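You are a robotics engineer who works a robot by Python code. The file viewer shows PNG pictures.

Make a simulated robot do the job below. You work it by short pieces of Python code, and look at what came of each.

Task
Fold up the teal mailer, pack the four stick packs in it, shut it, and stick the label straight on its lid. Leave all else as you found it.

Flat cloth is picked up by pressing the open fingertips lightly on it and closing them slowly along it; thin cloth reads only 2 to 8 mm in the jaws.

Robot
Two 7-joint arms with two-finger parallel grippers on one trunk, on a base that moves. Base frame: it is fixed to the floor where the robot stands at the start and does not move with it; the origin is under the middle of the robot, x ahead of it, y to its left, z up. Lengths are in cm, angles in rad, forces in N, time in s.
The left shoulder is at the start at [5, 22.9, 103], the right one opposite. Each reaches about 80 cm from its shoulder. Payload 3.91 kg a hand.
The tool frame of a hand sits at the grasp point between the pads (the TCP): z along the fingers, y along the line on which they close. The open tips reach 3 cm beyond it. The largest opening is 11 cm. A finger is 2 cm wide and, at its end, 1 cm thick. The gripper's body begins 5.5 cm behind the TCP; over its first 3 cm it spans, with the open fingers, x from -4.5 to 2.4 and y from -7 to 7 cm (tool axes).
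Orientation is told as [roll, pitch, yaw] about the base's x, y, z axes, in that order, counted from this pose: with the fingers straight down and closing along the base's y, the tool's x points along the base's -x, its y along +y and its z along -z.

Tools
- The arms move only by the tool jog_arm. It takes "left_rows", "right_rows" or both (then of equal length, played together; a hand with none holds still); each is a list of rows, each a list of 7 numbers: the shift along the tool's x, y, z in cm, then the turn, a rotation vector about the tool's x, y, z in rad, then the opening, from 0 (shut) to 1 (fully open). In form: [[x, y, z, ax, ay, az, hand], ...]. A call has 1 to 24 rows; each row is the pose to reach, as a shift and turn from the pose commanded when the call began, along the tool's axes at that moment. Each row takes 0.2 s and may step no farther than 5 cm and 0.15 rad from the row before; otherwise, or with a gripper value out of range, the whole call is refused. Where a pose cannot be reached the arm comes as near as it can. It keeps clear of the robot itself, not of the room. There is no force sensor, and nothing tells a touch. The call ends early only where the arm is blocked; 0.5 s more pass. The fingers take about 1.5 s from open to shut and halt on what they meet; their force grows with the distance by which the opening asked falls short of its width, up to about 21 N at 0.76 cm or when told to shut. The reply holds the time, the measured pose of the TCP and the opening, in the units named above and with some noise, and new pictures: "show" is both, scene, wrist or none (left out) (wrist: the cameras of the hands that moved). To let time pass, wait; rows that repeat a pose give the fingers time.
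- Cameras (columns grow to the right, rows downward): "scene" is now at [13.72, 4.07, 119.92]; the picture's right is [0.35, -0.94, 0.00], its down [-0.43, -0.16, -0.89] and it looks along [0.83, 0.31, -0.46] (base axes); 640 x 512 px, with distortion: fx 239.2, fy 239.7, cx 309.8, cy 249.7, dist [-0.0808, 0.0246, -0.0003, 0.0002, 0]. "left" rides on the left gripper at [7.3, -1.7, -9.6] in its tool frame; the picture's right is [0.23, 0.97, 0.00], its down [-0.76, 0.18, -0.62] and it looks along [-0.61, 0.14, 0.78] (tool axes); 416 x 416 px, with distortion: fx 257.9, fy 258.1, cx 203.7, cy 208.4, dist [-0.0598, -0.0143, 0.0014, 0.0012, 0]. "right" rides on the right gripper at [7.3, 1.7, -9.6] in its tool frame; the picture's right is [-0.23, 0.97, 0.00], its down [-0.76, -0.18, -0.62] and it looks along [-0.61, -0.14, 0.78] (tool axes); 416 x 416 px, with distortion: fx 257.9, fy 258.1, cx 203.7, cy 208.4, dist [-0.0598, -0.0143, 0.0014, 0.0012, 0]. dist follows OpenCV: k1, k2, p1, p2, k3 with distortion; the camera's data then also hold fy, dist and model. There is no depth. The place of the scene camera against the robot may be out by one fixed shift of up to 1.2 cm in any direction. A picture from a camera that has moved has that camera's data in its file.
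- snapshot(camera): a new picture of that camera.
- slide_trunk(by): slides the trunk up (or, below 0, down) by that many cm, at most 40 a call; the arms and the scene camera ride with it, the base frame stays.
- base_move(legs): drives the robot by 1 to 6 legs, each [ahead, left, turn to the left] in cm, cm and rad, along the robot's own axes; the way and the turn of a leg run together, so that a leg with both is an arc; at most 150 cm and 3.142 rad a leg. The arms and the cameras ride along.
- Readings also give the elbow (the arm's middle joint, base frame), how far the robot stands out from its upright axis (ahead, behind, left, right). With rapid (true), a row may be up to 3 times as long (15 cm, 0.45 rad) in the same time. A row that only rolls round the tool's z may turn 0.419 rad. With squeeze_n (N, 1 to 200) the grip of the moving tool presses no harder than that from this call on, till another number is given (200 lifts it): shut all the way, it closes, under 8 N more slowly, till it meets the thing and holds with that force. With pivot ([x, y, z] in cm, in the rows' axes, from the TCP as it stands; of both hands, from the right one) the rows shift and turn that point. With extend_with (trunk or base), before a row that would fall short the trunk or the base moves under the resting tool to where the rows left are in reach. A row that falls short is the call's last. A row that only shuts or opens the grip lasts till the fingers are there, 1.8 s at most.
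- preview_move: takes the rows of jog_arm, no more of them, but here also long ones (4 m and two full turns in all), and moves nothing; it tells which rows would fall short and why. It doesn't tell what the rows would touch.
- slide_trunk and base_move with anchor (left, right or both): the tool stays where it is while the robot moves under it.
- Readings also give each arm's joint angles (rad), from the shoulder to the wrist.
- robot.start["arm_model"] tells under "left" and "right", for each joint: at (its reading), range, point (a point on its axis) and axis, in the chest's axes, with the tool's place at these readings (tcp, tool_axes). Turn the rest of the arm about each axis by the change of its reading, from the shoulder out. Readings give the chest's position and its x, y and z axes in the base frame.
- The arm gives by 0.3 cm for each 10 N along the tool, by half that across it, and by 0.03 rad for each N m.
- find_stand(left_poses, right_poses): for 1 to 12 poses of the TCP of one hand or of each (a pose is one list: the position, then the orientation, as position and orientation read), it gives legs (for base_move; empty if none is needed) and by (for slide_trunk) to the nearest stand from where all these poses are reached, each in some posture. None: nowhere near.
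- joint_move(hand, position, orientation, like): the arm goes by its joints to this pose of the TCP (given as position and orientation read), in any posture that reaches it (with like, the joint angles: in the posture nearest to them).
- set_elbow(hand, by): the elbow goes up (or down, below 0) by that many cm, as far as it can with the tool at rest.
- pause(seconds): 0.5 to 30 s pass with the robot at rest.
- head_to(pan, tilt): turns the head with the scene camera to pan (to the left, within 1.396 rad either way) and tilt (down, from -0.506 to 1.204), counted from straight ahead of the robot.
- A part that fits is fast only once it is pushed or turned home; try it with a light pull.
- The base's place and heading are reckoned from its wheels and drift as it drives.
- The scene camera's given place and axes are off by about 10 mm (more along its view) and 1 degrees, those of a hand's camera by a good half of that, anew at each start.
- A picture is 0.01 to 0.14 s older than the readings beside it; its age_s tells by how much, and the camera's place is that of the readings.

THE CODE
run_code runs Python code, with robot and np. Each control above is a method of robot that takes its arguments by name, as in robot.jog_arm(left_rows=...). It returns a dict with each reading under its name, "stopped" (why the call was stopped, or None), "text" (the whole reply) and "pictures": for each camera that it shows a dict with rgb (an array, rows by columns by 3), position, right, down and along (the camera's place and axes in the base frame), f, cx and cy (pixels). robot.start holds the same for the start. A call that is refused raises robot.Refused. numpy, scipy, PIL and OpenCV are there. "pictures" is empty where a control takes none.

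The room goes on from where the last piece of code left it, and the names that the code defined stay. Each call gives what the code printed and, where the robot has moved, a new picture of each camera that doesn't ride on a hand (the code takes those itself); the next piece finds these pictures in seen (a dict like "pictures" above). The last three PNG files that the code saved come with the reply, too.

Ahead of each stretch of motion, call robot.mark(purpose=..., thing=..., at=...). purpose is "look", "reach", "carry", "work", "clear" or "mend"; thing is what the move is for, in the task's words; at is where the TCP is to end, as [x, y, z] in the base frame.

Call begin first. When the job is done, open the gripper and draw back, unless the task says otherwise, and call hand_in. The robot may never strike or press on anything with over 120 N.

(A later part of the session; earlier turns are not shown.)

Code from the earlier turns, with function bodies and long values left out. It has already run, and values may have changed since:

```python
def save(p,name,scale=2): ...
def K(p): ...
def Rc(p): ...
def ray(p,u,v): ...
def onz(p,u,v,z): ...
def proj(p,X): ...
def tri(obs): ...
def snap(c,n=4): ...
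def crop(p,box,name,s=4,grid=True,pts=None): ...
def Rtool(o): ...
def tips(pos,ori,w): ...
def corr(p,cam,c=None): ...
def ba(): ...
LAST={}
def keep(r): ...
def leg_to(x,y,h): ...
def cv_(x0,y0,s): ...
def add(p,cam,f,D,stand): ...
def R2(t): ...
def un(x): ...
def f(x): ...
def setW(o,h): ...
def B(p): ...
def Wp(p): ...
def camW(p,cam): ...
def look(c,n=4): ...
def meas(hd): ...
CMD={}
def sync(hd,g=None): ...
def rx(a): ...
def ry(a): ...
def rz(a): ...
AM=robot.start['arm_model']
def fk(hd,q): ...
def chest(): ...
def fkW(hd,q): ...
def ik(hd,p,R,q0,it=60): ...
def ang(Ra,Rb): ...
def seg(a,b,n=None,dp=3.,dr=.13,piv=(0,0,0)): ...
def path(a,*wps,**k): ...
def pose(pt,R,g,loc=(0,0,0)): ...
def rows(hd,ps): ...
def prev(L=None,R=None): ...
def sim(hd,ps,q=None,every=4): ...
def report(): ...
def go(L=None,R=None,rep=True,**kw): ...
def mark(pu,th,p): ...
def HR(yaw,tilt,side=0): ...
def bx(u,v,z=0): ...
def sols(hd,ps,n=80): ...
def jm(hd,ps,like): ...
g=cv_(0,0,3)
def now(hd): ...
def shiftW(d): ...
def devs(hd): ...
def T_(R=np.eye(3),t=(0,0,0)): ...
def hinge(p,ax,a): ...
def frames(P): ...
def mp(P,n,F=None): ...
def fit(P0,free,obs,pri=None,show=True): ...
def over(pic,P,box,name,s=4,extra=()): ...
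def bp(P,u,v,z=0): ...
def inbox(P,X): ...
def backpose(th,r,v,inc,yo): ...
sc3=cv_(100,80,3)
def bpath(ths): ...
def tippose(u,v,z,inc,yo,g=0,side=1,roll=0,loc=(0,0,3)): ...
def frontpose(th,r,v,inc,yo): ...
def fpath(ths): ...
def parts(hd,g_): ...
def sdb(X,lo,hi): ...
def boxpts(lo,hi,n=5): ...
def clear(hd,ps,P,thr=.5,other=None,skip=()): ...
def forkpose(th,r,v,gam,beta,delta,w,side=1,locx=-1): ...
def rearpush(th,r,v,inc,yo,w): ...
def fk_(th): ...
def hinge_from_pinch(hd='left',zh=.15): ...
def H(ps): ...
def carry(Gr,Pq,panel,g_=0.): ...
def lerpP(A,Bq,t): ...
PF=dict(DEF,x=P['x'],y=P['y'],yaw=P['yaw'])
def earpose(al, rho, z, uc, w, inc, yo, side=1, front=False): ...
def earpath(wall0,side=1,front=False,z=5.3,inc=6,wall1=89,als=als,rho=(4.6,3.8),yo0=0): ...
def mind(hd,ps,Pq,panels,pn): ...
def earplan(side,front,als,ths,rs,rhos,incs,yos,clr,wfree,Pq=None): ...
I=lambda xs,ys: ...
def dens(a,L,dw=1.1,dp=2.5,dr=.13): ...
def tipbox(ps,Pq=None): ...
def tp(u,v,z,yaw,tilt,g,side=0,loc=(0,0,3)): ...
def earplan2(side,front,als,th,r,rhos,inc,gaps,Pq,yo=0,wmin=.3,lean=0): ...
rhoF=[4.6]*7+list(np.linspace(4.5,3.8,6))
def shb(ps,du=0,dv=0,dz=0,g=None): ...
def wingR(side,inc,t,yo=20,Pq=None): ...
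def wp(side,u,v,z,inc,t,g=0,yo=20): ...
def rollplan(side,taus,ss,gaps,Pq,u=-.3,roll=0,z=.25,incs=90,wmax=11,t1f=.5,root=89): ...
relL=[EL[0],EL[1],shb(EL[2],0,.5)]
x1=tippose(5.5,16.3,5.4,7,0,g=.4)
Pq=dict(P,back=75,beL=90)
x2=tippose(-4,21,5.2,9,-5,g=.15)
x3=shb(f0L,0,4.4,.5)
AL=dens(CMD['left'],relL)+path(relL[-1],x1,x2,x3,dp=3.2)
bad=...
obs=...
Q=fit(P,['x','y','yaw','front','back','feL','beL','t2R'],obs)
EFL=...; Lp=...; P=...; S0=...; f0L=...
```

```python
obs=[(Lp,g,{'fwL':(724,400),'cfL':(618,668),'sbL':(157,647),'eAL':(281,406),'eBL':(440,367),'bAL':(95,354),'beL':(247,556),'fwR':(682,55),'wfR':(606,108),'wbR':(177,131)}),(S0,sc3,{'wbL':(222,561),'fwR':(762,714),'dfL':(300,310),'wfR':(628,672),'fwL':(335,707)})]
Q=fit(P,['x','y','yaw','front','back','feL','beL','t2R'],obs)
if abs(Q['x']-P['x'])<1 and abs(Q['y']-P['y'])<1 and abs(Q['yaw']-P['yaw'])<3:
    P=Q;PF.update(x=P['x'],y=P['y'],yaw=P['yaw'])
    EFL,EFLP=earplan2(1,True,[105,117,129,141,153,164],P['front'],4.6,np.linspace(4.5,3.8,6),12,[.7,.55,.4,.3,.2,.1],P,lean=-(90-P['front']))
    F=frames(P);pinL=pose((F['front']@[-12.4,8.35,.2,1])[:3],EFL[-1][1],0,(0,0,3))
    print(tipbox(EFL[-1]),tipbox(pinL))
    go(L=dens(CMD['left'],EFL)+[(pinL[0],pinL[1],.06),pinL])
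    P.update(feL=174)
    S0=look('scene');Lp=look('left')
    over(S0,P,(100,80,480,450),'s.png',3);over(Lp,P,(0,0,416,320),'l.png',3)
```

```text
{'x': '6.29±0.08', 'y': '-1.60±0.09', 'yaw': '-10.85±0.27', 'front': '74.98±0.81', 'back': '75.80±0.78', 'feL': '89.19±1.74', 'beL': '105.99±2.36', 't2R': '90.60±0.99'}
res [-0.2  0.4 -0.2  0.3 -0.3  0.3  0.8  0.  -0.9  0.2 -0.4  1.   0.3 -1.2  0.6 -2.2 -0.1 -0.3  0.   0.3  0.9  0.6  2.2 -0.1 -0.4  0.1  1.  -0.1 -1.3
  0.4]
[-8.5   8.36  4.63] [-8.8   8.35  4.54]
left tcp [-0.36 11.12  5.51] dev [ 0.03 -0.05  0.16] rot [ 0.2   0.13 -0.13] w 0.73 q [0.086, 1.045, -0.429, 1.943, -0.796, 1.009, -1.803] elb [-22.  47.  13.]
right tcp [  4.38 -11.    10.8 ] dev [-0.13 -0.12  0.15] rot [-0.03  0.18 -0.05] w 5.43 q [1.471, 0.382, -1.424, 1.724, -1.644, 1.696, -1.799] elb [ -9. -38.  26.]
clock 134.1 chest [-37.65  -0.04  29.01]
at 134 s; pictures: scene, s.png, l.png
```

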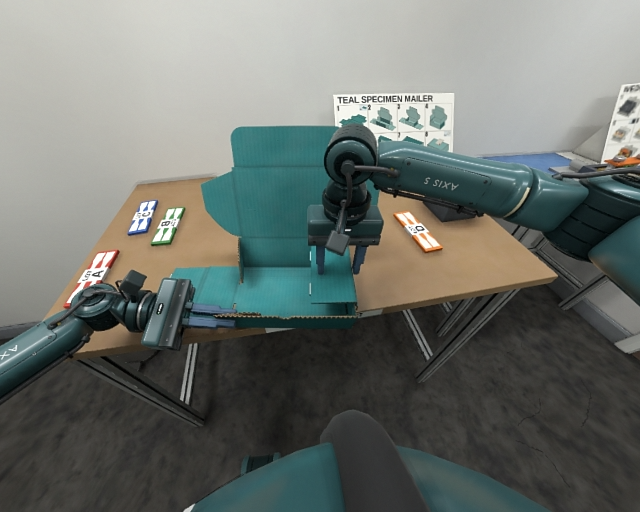

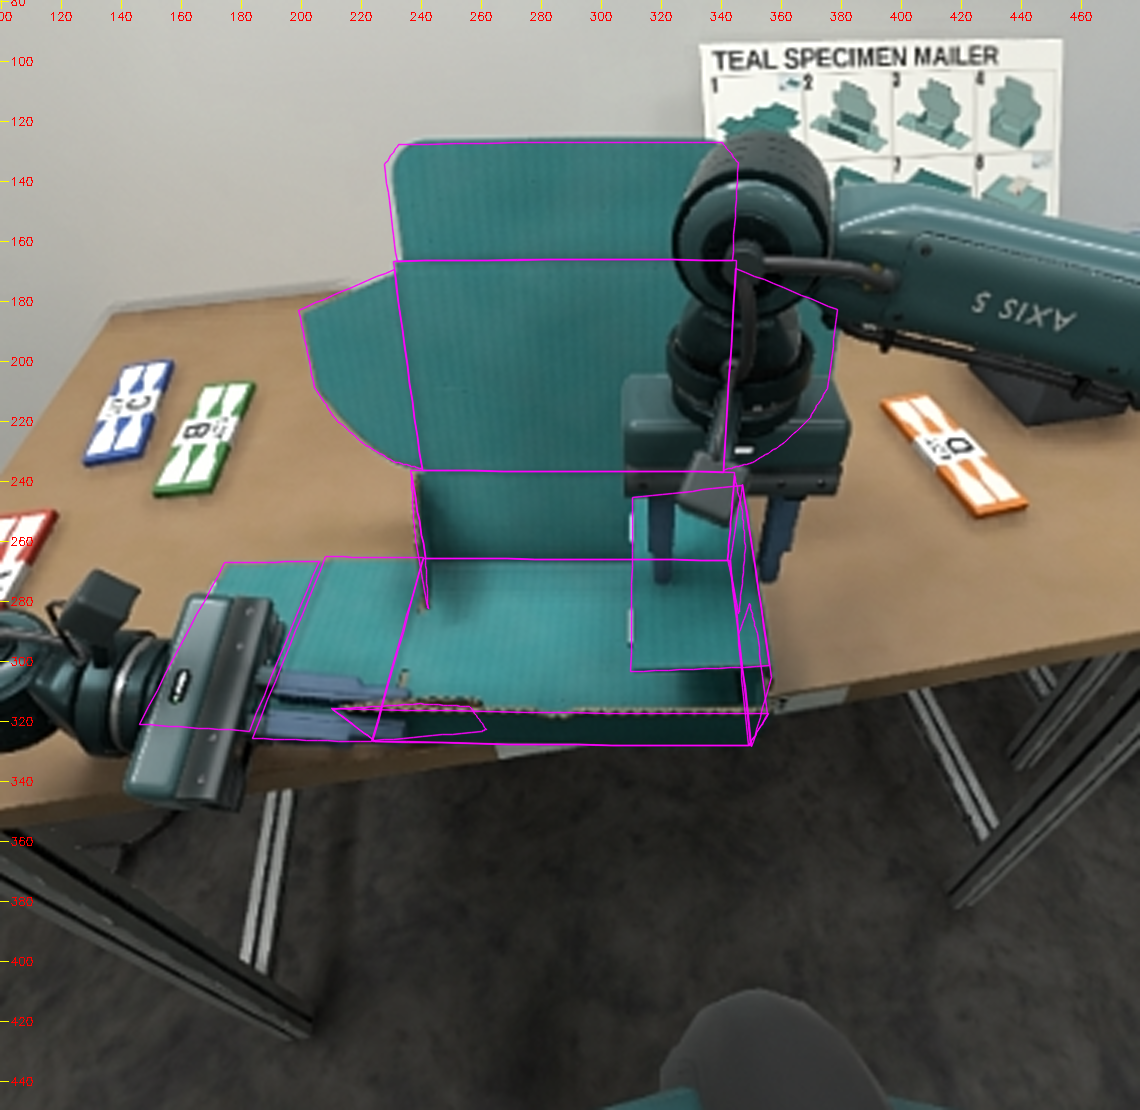

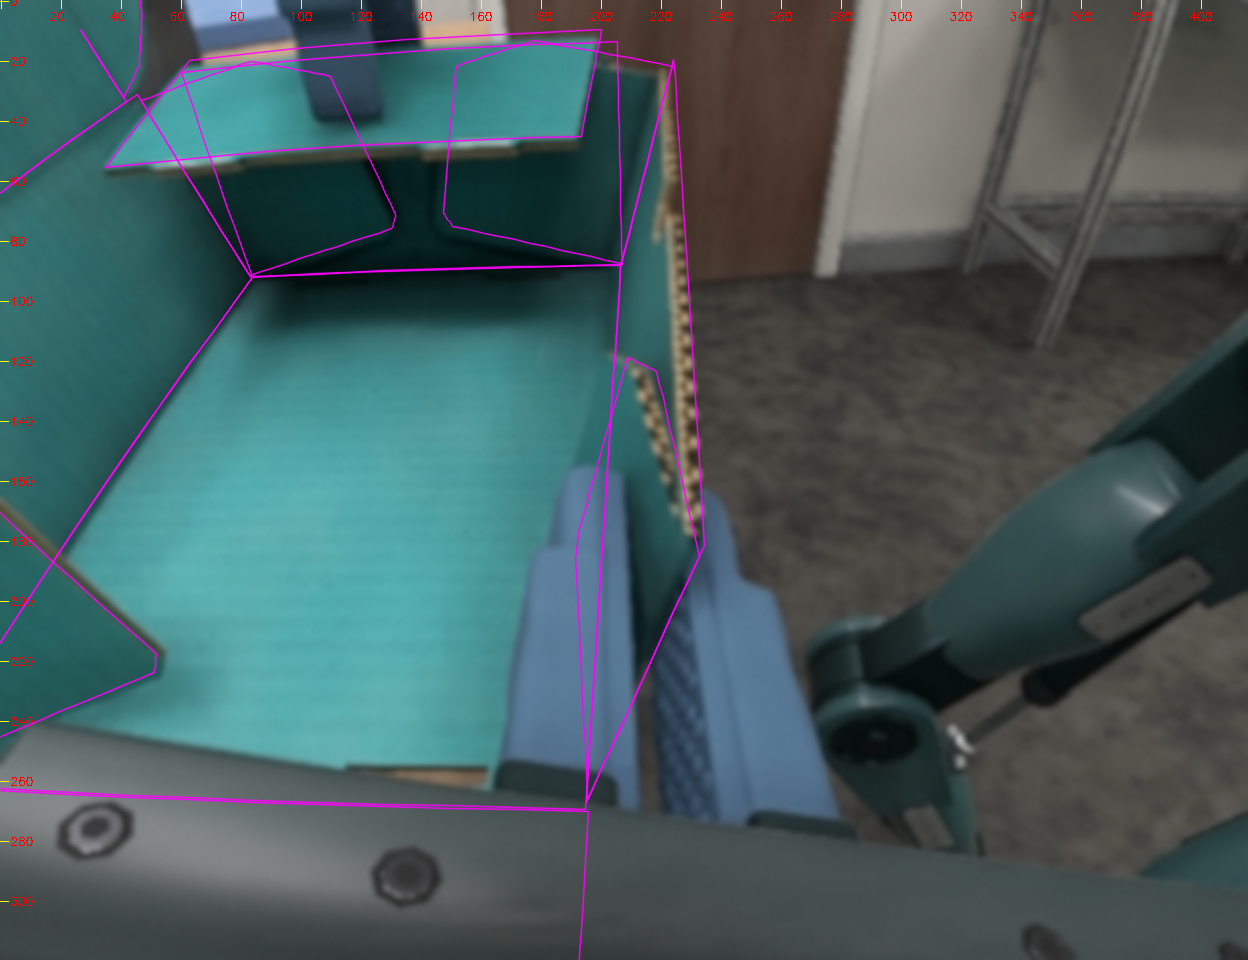

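```python
P.update(x=6.33,y=-1.68,yaw=-10.95,front=76);PF.update(x=P['x'],y=P['y'],yaw=P['yaw'])
print('right tips',tipbox(CMD['right']),CMD['right'][2]*11)
ER,_=earplan2(1,True,[153,128,97],76,4.6,[3.95,4.25,4.6],12,[.2,.5,.9],P,lean=-14)
relL=[ER[0],ER[1],shb(ER[2],0,.7)]
k1=tippose(-5.5,14.6,7.5,8,0,g=6.3/11);k2=tippose(-2,13.3,10.2,5,0,g=8/11);k3=tippose(0,9.3,9.9,4,0,g=9/11)
AL=dens(CMD['left'],relL+[k1,k2,k3],dp=2.6)
Pq=dict(P,feL=92)
bad=0
for i,a in enumerate(AL):
    c=clear('left',a,Pq,.6,other=CMD['right'])
    print(i,tipbox(a).round(1),'%.1f'%(a[2]*11),c);bad+=bool(c) and i>7
sim('left',AL,every=5)
if not bad:
    mark('reach','left ears of the teal mailer',k3[0])
    go(L=AL)
    P.update(feL=92)
    S0=look('scene');Lp=look('left')
    over(S0,P,(100,80,480,450),'s.png',3);over(Lp,P,(0,0,416,320),'l.png',3)
```

```text
right tips [-0.03 -9.38  7.45] 5.3538071771289575
0 [-8.6  8.5  4.6] 0.8 tip+/front -0.1, fing+/front -0.1, tip+/feL 0.4, fing+/feL -0.0, tip-/feL 0.3, fing-/feL -0.8
1 [-8.4  8.6  4.7] 1.5 tip+/front 0.0, fing+/front 0.0, tip+/feL 0.4, fing+/feL 0.1, tip-/feL 0.3, fing-/feL -0.7
2 [-8.1  8.6  4.7] 2.3 tip+/front 0.1, fing+/front 0.1, tip+/feL 0.4, fing+/feL 0.3, tip-/feL 0.2, fing-/feL -0.6
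3 [-7.9  9.2  4.8] 3.1 tip+/front 0.3, fing+/front 0.3, tip+/feL 0.4, fing+/feL 0.4, tip-/feL -0.4, fing-/feL -0.1
4 [-7.6  9.7  4.8] 3.9 tip+/front 0.4, tip+/feL 0.6, tip-/feL -0.4, fing-/feL 0.4
5 [-7.5 11.1  4.9] 4.6 tip-/feL -0.4
6 [-7.4 12.4  4.9] 5.2 tip-/feL 0.4
7 [-6.5 13.5  6.1] 5.7 
8 [-5.5 14.6  7.3] 6.3 
9 [-3.7 13.9  8.6] 7.2 
10 [-2.  13.3 10. ] 8.0 
11 [-1.  11.3  9.8] 8.5 
12 [-0.   9.3  9.7] 9.0 
0 err 0.000 [ 0.09  1.04 -0.43  1.93 -0.79  1.01 -1.81] elb [-22.  47.  13.] wr [ 2. 30.  9.]
5 err 0.000 [ 0.1   1.06 -0.4   1.86 -0.75  1.1  -1.82] elb [-21.  48.  13.] wr [ 4. 32. 10.]
10 err 0.000 [ 0.39  0.97 -0.48  1.62 -0.65  1.3  -1.53] elb [-17.  45.  13.] wr [11. 33. 12.]
12 err 0.000 [ 0.47  0.86 -0.54  1.59 -0.71  1.24 -1.49] elb [-15.  43.  11.] wr [12. 29. 11.]
left tcp [ 8.55 10.3  10.33] dev [-0.11 -0.09  0.22] rot [ 0.23 -0.03 -0.26] w 9.0 q [0.482, 0.862, -0.553, 1.599, -0.712, 1.241, -1.484] elb [-14.  43.  11.]
right tcp [  4.37 -10.99  10.78] dev [-0.15 -0.1   0.13] rot [ 0.09  0.16 -0.05] w 5.43 q [1.471, 0.384, -1.422, 1.726, -1.644, 1.695, -1.799] elb [ -9. -38.  26.]
clock 137.2 chest [-37.72   0.    28.93]
at 137 s; pictures: scene, s.png, l.png
```

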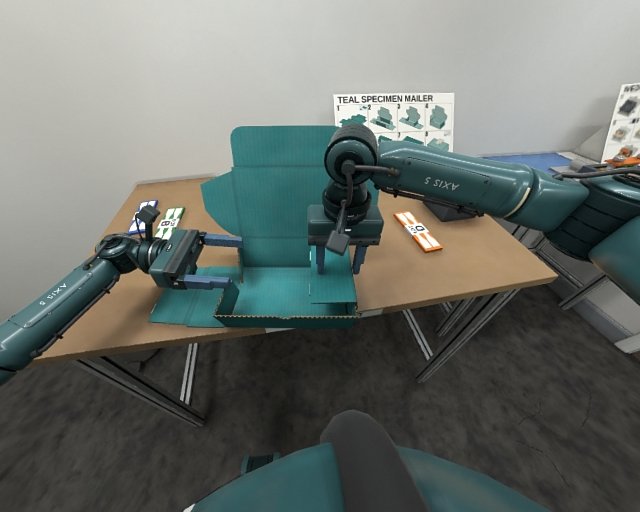

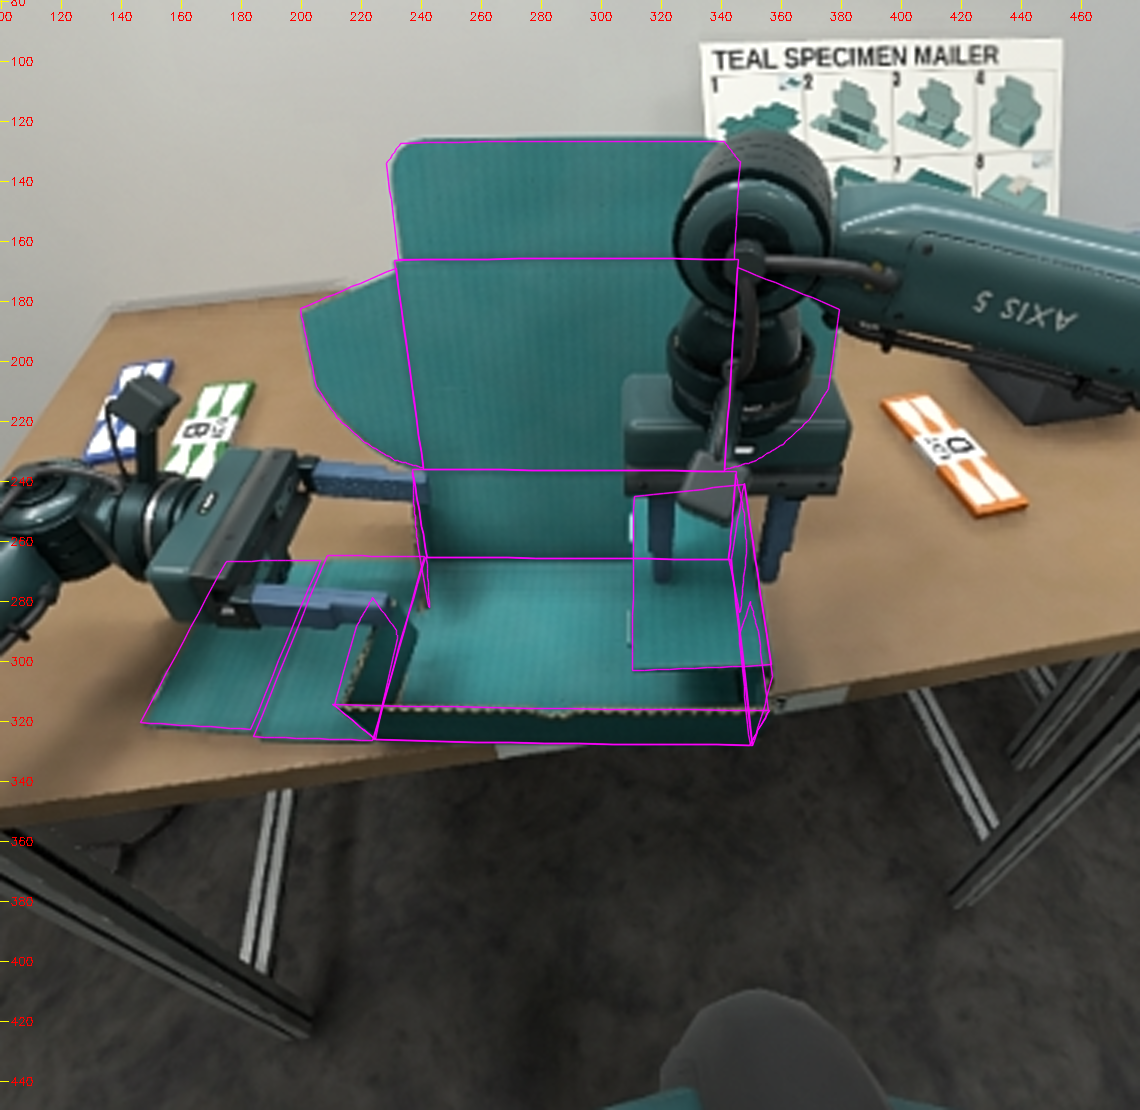

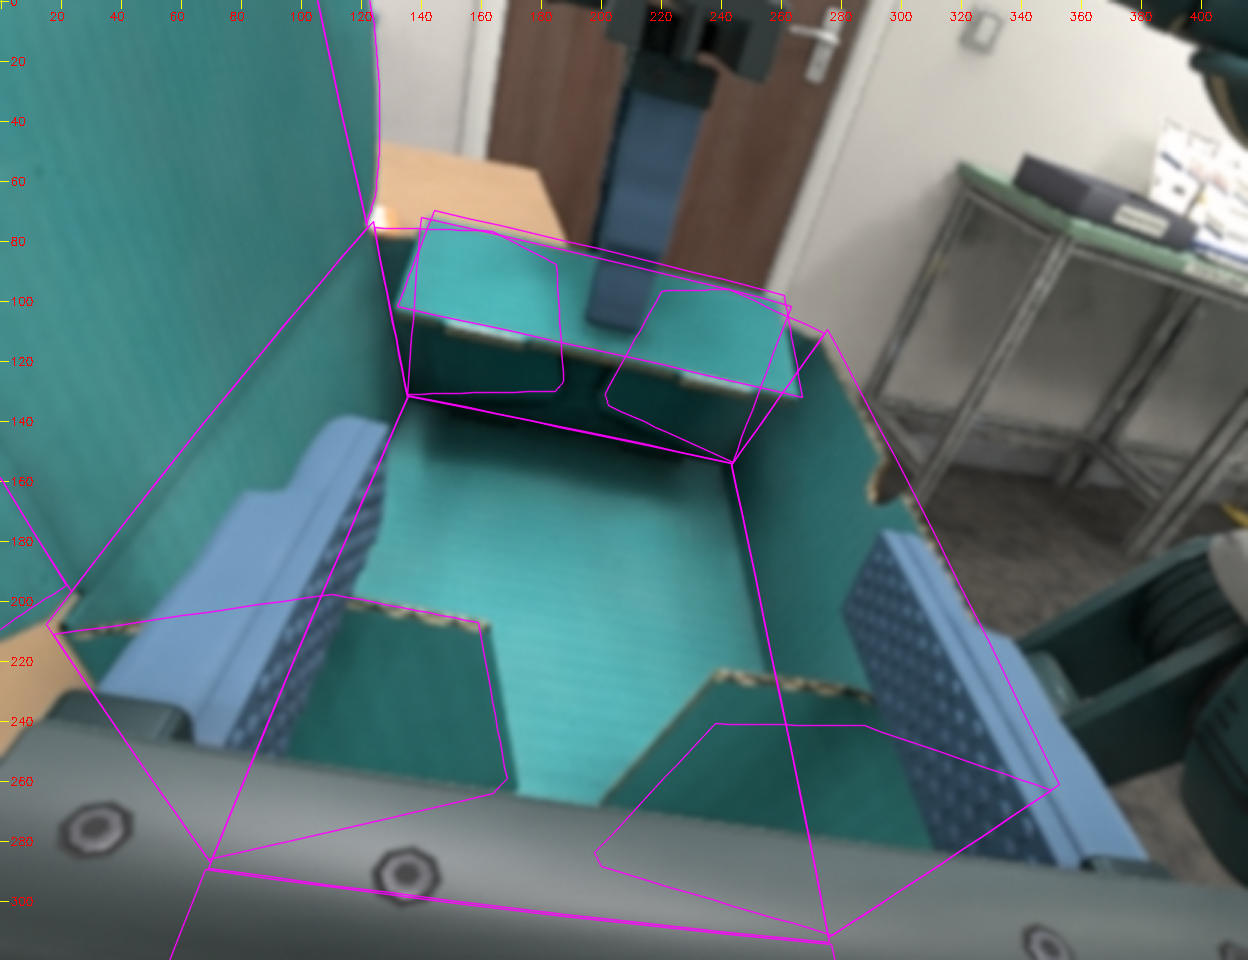

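```python
PR=[tippose(0,v,z,4,0,g=w/11) for w,z,v in[(9,9.0,9.3),(8.1,8.75,9.55),(7.15,8.5,9.8),(6.2,8.25,10.0),(5.3,8.0,10.2)]]
mark('work','press left ears down to stand the front and back walls upright',PR[-1][0])
go(L=PR)
devs('left');devs('right')
P.update(front=89,back=89,feL=93,beL=94)
S0=look('scene');Lp=look('left')
over(S0,P,(100,80,480,450),'s.png',3);over(Lp,P,(0,0,416,320),'l.png',3)
```

```text
left tcp [ 8.78 11.03  8.73] dev [-0.06 -0.24  0.52] rot [-0.37 -0.29 -0.22] w 5.26 q [0.456, 0.852, -0.546, 1.55, -0.705, 1.274, -1.543] elb [-15.  42.  11.]
right tcp [  4.36 -11.03  10.76] dev [-0.16 -0.15  0.11] rot [-0.03  0.18 -0.05] w 5.44 q [1.47, 0.384, -1.424, 1.726, -1.644, 1.695, -1.799] elb [ -9. -38.  26.]
clock 138.6 chest [-37.77  -0.02  28.94]
left dev read [-0.06 -0.24  0.52] cam [-0.07 -0.21  0.44] fk [-0.12 -0.22  0.46]
right dev read [-0.16 -0.15  0.11] cam [-0.21 -0.14  0.14] fk [-0.17 -0.23  0.12]
at 139 s; pictures: scene, s.png, l.png
```

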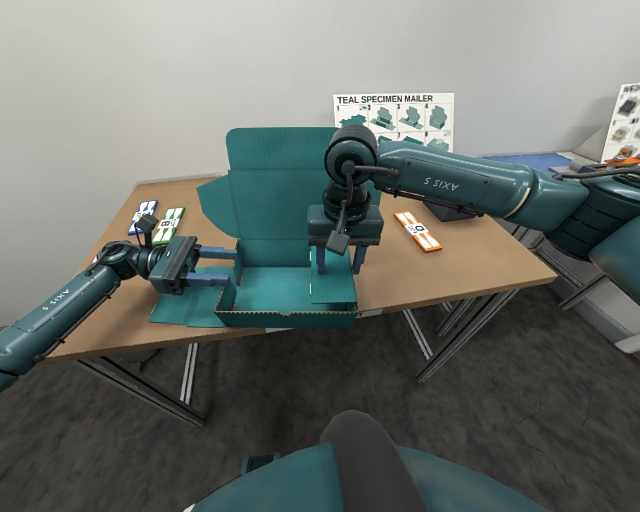

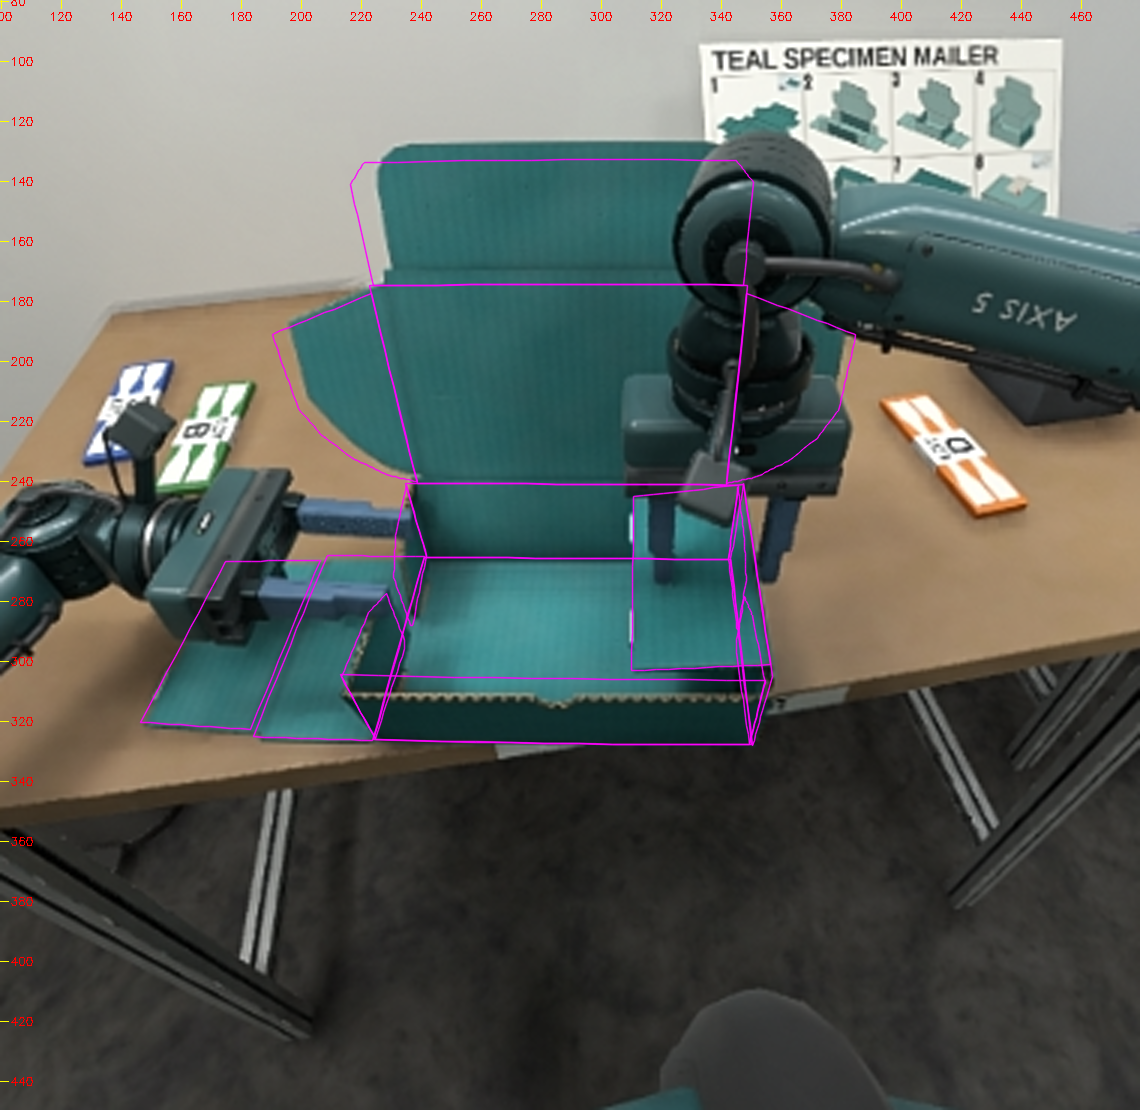

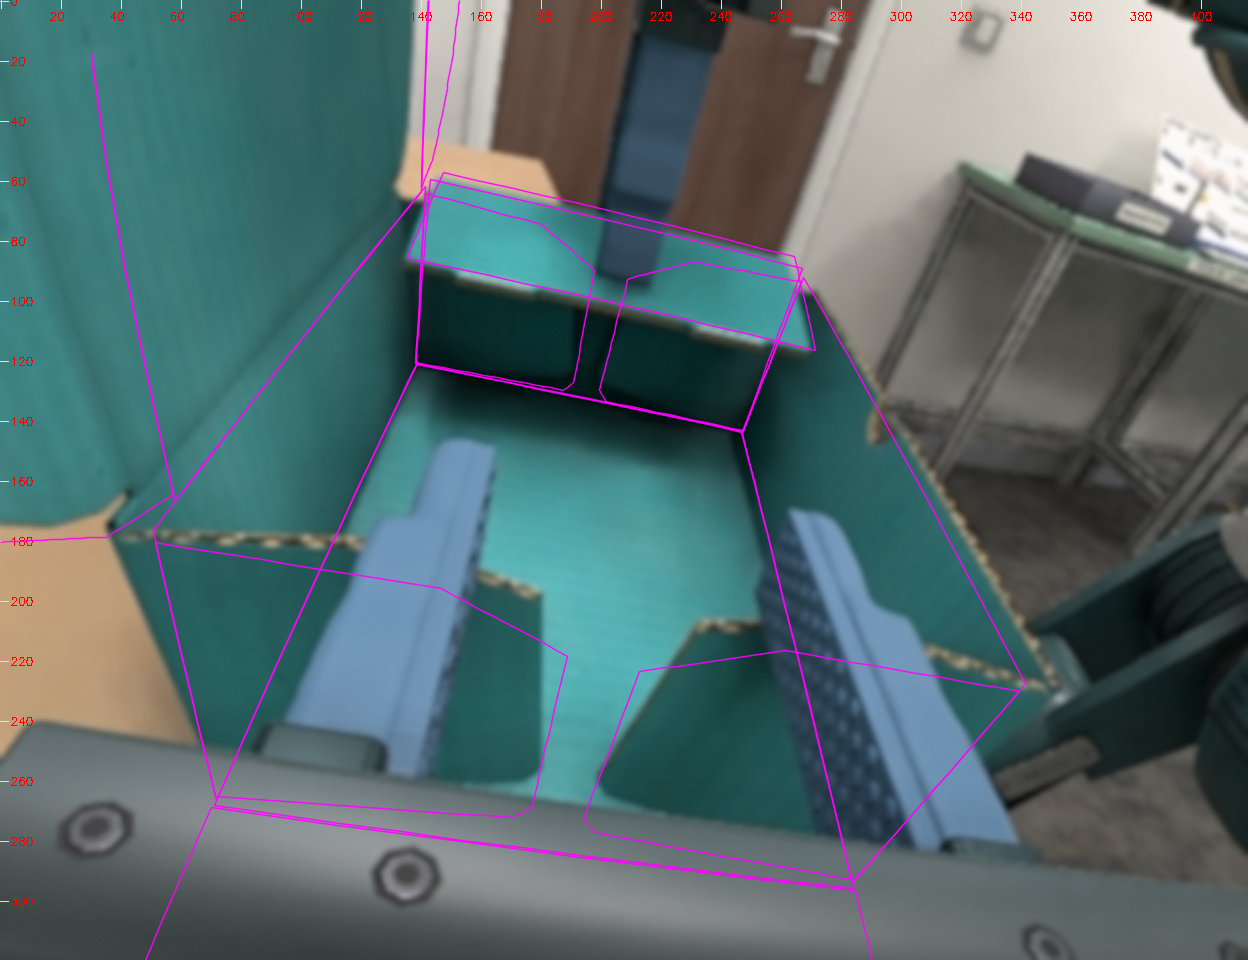

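```python
PR=[tippose(0,v,z,4,0,g=w/11) for w,z,v in[(5.0,7.65,10.25),(4.4,7.4,10.3),(3.8,7.2,10.35),(3.3,7.1,10.4)]]
go(L=PR)
devs('left');devs('right')
S0=look('scene');Lp=look('left')
over(S0,P,(100,80,480,450),'s.png',3);over(Lp,P,(0,0,416,320),'l.png',3)
```

```text
left tcp [ 8.82 11.34  8.12] dev [-0.05 -0.13  0.81] rot [-0.8  -0.15 -0.27] w 3.2 q [0.449, 0.843, -0.546, 1.527, -0.702, 1.29, -1.564] elb [-15.  42.  11.]
right tcp [  4.41 -11.13  10.77] dev [-0.11 -0.25  0.12] rot [-0.04  0.12 -0.16] w 5.44 q [1.471, 0.384, -1.424, 1.726, -1.644, 1.696, -1.798] elb [ -9. -38.  26.]
clock 139.5 chest [-37.81   0.06  28.99]
left dev read [-0.05 -0.13  0.81] cam [-0.07 -0.01  0.63] fk [-0.15 -0.12  0.75]
right dev read [-0.11 -0.25  0.12] cam [-0.24 -0.19  0.15] fk [-0.2  -0.16  0.22]
at 140 s; pictures: scene, s.png, l.png
```

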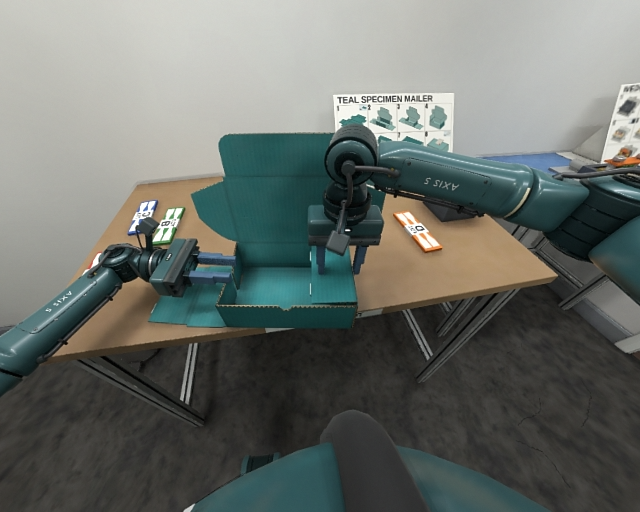

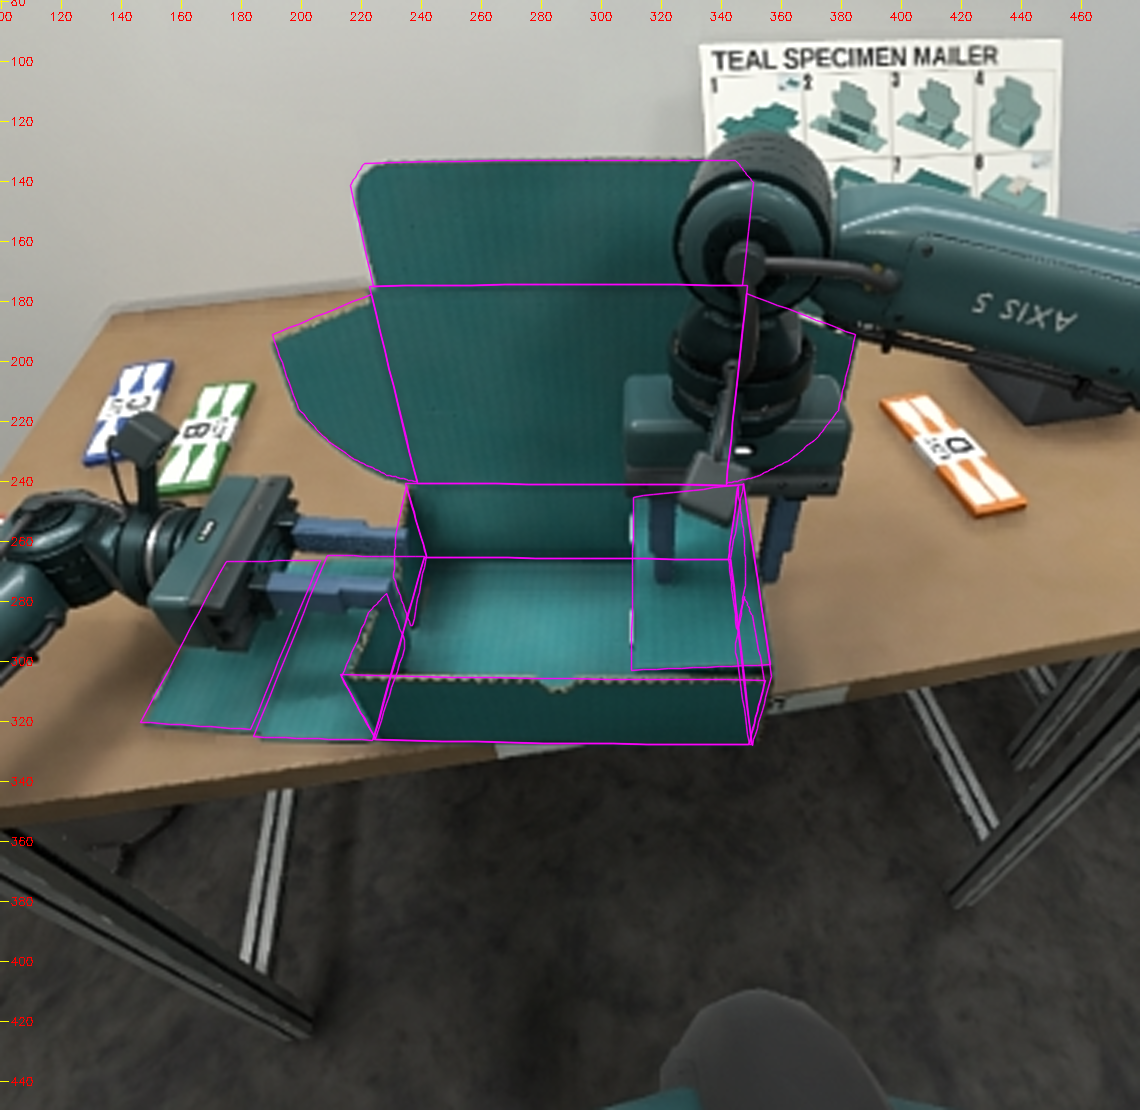

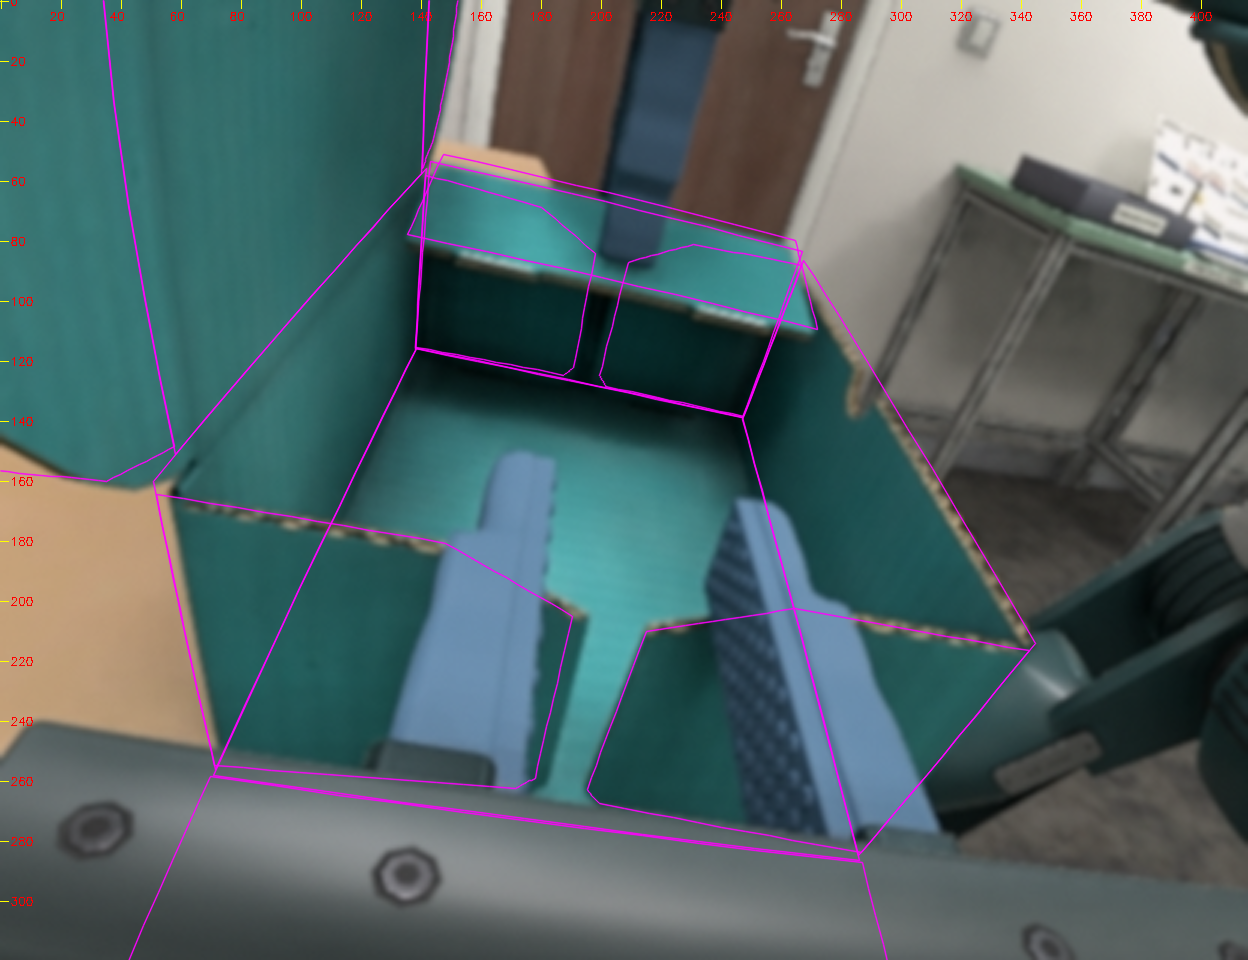

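```python
def rollplan(side,taus,ss,gaps,Pq,u=-.3,roll=0,z=.25,incs=90,wmax=11,t1=None,root=89.5):
    S='L' if side>0 else 'R';n=len(taus);bc=lambda x:np.broadcast_to(x,(n,));out=[];Ps=[]
    t1=np.array(taus)/2 if t1 is None else t1
    for ta,s,gp,ro,z_,inc,wm,u_,rt,a1 in zip(taus,bc(ss),bc(gaps),bc(roll),bc(z),bc(incs),bc(wmax),bc(u),bc(root),bc(t1)):
        q_=dict(Pq,roll=ro,z=z_,**{'root'+S:rt,'t1'+S:a1,'t2'+S:ta-a1});F=frames(q_);M=F['t2'+S]
        X=(M@[u_,side*(20.25+s),-.2,1])[:3];N=M[:3,2]
        R=HR(Pq['yaw'],0,-side*(90-inc))
        cen=X-N*(abs(N@R[:,0])*.9+abs(N@R[:,1])*.45)
        Xw=(F['root'+S]@[u_,side*17,-.15-gp,1])[:3];Nw=F['root'+S][:3,2];d=side*R[:,1]
        w=min(wm,max(0,((Xw-cen)@Nw)/(d@Nw)-.5))
        out.append(pose(cen+d*(w/2+.5),R,w/11,(0,0,3)));Ps.append(q_)
    return out,Ps
P.update(back=90)
taus=np.array([108,118,129,140,150])
RL,RP=rollplan(-1,taus,[5.3,5.2,5.1,5.0,5.0],[.15,.2,.2,.15,.1],P,u=0,t1=[22,32,43,54,62])
print(tipbox(CMD['right']),CMD['right'][2]*11)
for e,q_ in zip(RL,RP): print(q_['t1R']+q_['t2R'],tipbox(e).round(2),'w %.1f'%(e[2]*11),clear('right',e,q_,.7,other=CMD['left']))
mark('work','roll right inner wall of the teal mailer down over the ears',RL[-1][0])
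go(R=RL[:3])
devs('right')
P.update(t1R=43,t2R=86)
S0=look('scene');Lp=look('left');Rp=look('right')
over(Rp,P,(0,0,416,320),'r.png',3);over(Lp,P,(100,20,320,180),'l.png',5);crop(S0,(290,230,390,340),'c.png',8)
```

```text
[-0.03 -9.38  7.45] 5.3538071771289575
108 [ 0.   -9.76  6.98] w 5.2 tip-/rootR 0.1, tip+/t2R 0.1, tip-/t2R 0.5
118 [ 0.   -9.9   6.16] w 5.0 tip-/feR 0.6, tip-/beR 0.4, tip-/rootR 0.1, tip+/t2R 0.0, tip-/t2R 0.6
129 [  0.   -10.1    5.32] w 4.6 tip-/feR 0.6, tip-/beR 0.4, tip-/rootR 0.1, fing-/rootR 0.2, tip+/t2R -0.0
140 [  0.   -10.34   4.57] w 4.0 tip-/feR 0.6, tip-/beR 0.3, tip-/rootR 0.1, fing-/rootR 0.1, tip+/t2R -0.0
150 [ -0.   -10.6    3.92] w 3.4 tip-/feR 0.5, tip-/beR 0.3, fing-/beR 0.6, tip-/rootR 0.0, fing-/rootR 0.0, tip+/t2R -0.0
left tcp [ 8.82 11.35  8.09] dev [-0.05 -0.12  0.78] rot [-0.91 -0.11 -0.33] w 3.17 q [0.449, 0.841, -0.546, 1.525, -0.702, 1.29, -1.564] elb [-15.  42.  11.]
right tcp [  4.22 -11.71   8.66] dev [-0.19 -0.11  0.14] rot [ 0.02 -0.18 -0.28] w 4.61 q [1.433, 0.408, -1.449, 1.744, -1.684, 1.658, -1.784] elb [-10. -38.  25.]
clock 140.5 chest [-37.81   0.08  28.98]
right dev read [-0.19 -0.11  0.14] cam [-0.18 -0.16  0.12] fk [-0.28 -0.01  0.11]
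at 141 s; pictures: scene, r.png, l.png, c.png
```

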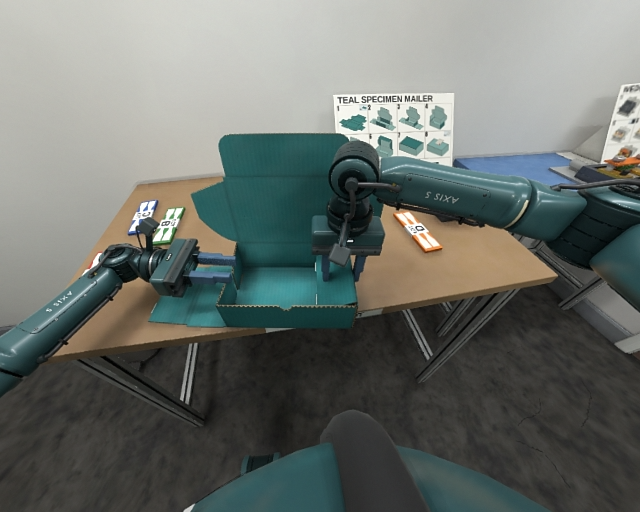

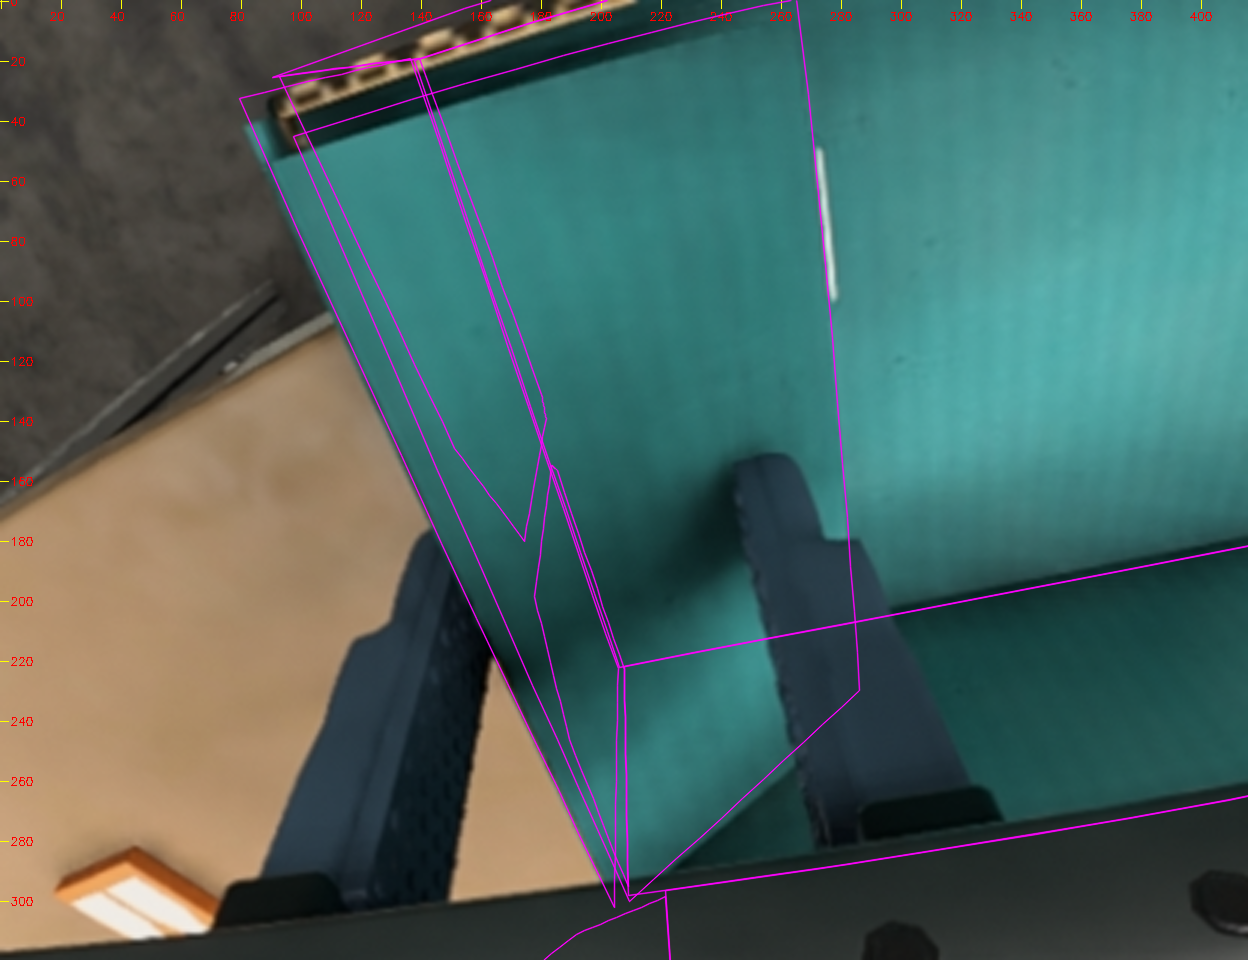

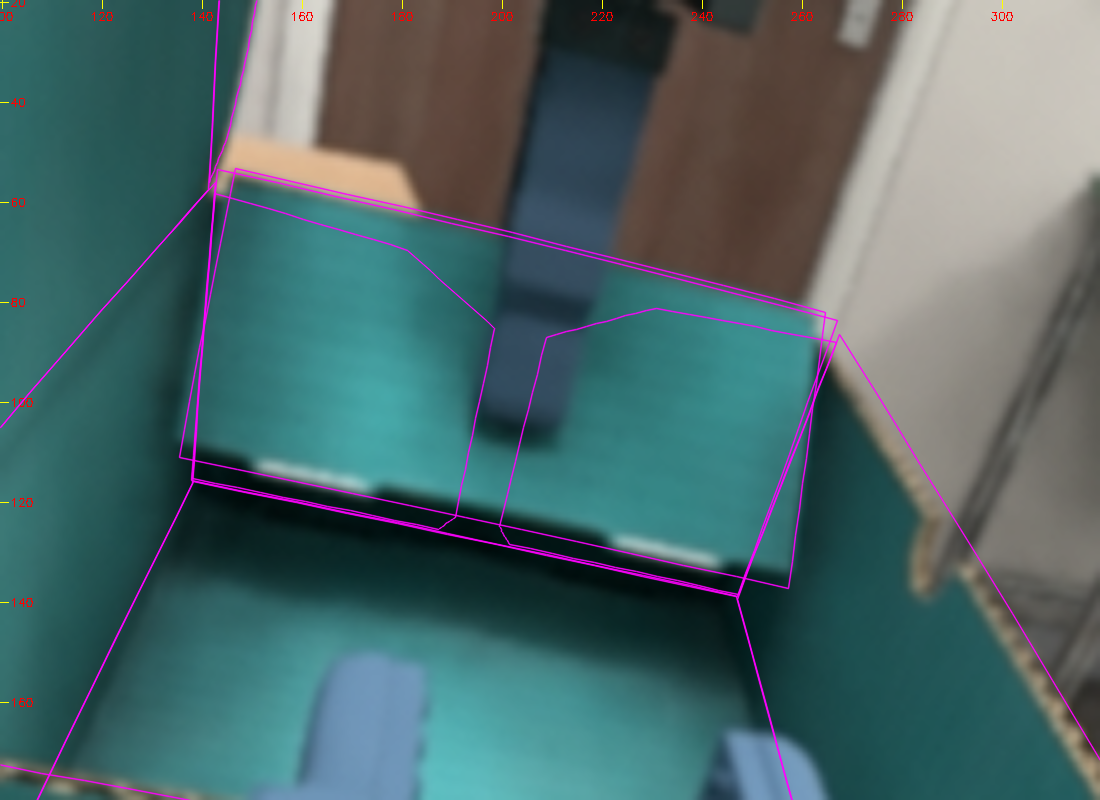

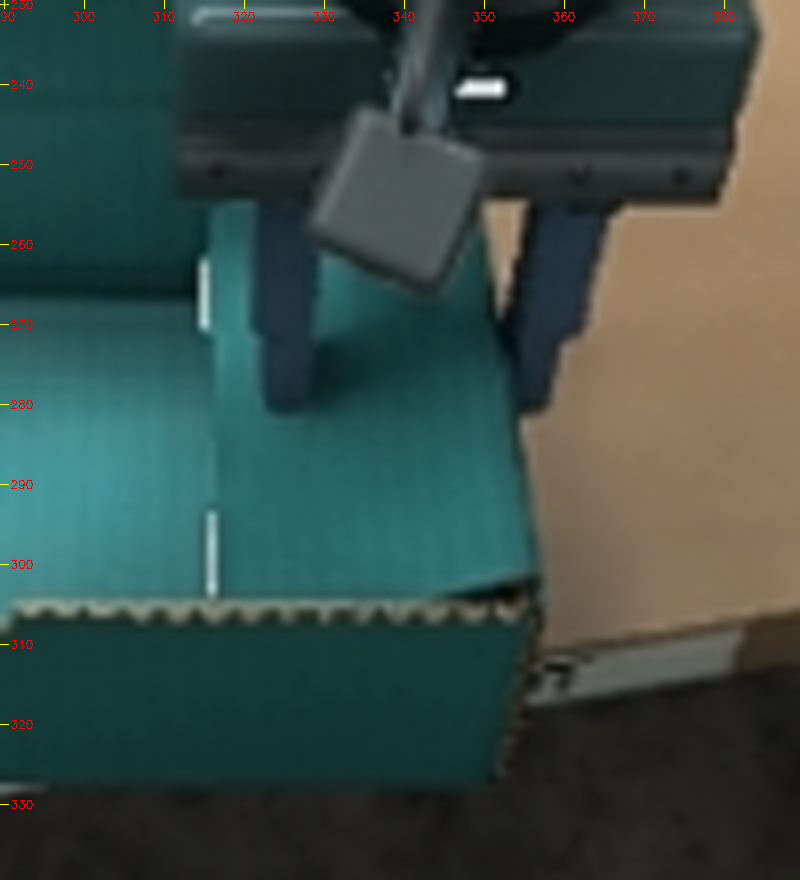

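```python
RL2,RP2=rollplan(-1,[158,165,170],[5.1,5.2,5.3],[.1,.05,0],P,u=0,t1=[66,68,68])
for e,q_ in zip(RL2,RP2): print(q_['t1R']+q_['t2R'],tipbox(e).round(2),'w %.1f'%(e[2]*11))
go(R=RL[3:]+RL2)
print(LAST['text'][:600])
devs('right')
P.update(t1R=68,t2R=102)
S0=look('scene');Lp=look('left');Rp=look('right')
over(Rp,P,(0,0,416,320),'r.png',3);crop(Lp,(100,20,320,180),'l.png',5);crop(S0,(290,230,390,340),'c.png',8)
```

```text
158 [  0.   -10.84   3.41] w 2.9
165 [ -0.   -11.07   3.03] w 2.3
170 [ -0.   -11.25   2.77] w 1.9
left tcp [ 8.82 11.37  8.1 ] dev [-0.05 -0.1   0.79] rot [-0.93 -0.16 -0.22] w 3.18 q [0.449, 0.841, -0.546, 1.525, -0.702, 1.29, -1.564] elb [-15.  42.  11.]
right tcp [  3.84 -12.75   6.49] dev [-0.35 -0.03  0.52] rot [ 0.18 -0.27  0.18] w 1.98 q [1.396, 0.447, -1.471, 1.763, -1.723, 1.62, -1.806] elb [-10. -39.  24.]
clock 142.0 chest [-37.85   0.1   28.99]
clock: 142.0
left_position: [70.49, 32.04, 94.2]
left_orientation: [-0.106, 1.516, 1.019]
left_gripper_width: 3.18
left_joint angles: [0.449, 0.841, -0.546, 1.525, -0.702, 1.29, -1.564]
left_elbow: [55.18, 67.76, 96.68]
right_position: [59.67, 9.91, 92.59]
right_orientation: [0.004, -0.004, -0.439]
right_gripper_width: 1.98
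right_joint angles: [1.396, 0.447, -1.471, 1.763, -1.723, 1.62, -1.806]
right_elbow: [39.42, -12.26, 110.49]
right joints allow a turn about the tool's z of: [4.887, -1.222]
trunk travel left (down, up): [-37.0, 13.3]
robot x, y, heading: [22.86, 32.52, -0.409]
stands out: 
right dev read [-0.35 -0.03  0.52] cam [-0.33  0.08  0.51] fk [-0.25 -0.04  0.55]
at 142 s; pictures: scene, r.png, l.png, c.png
```

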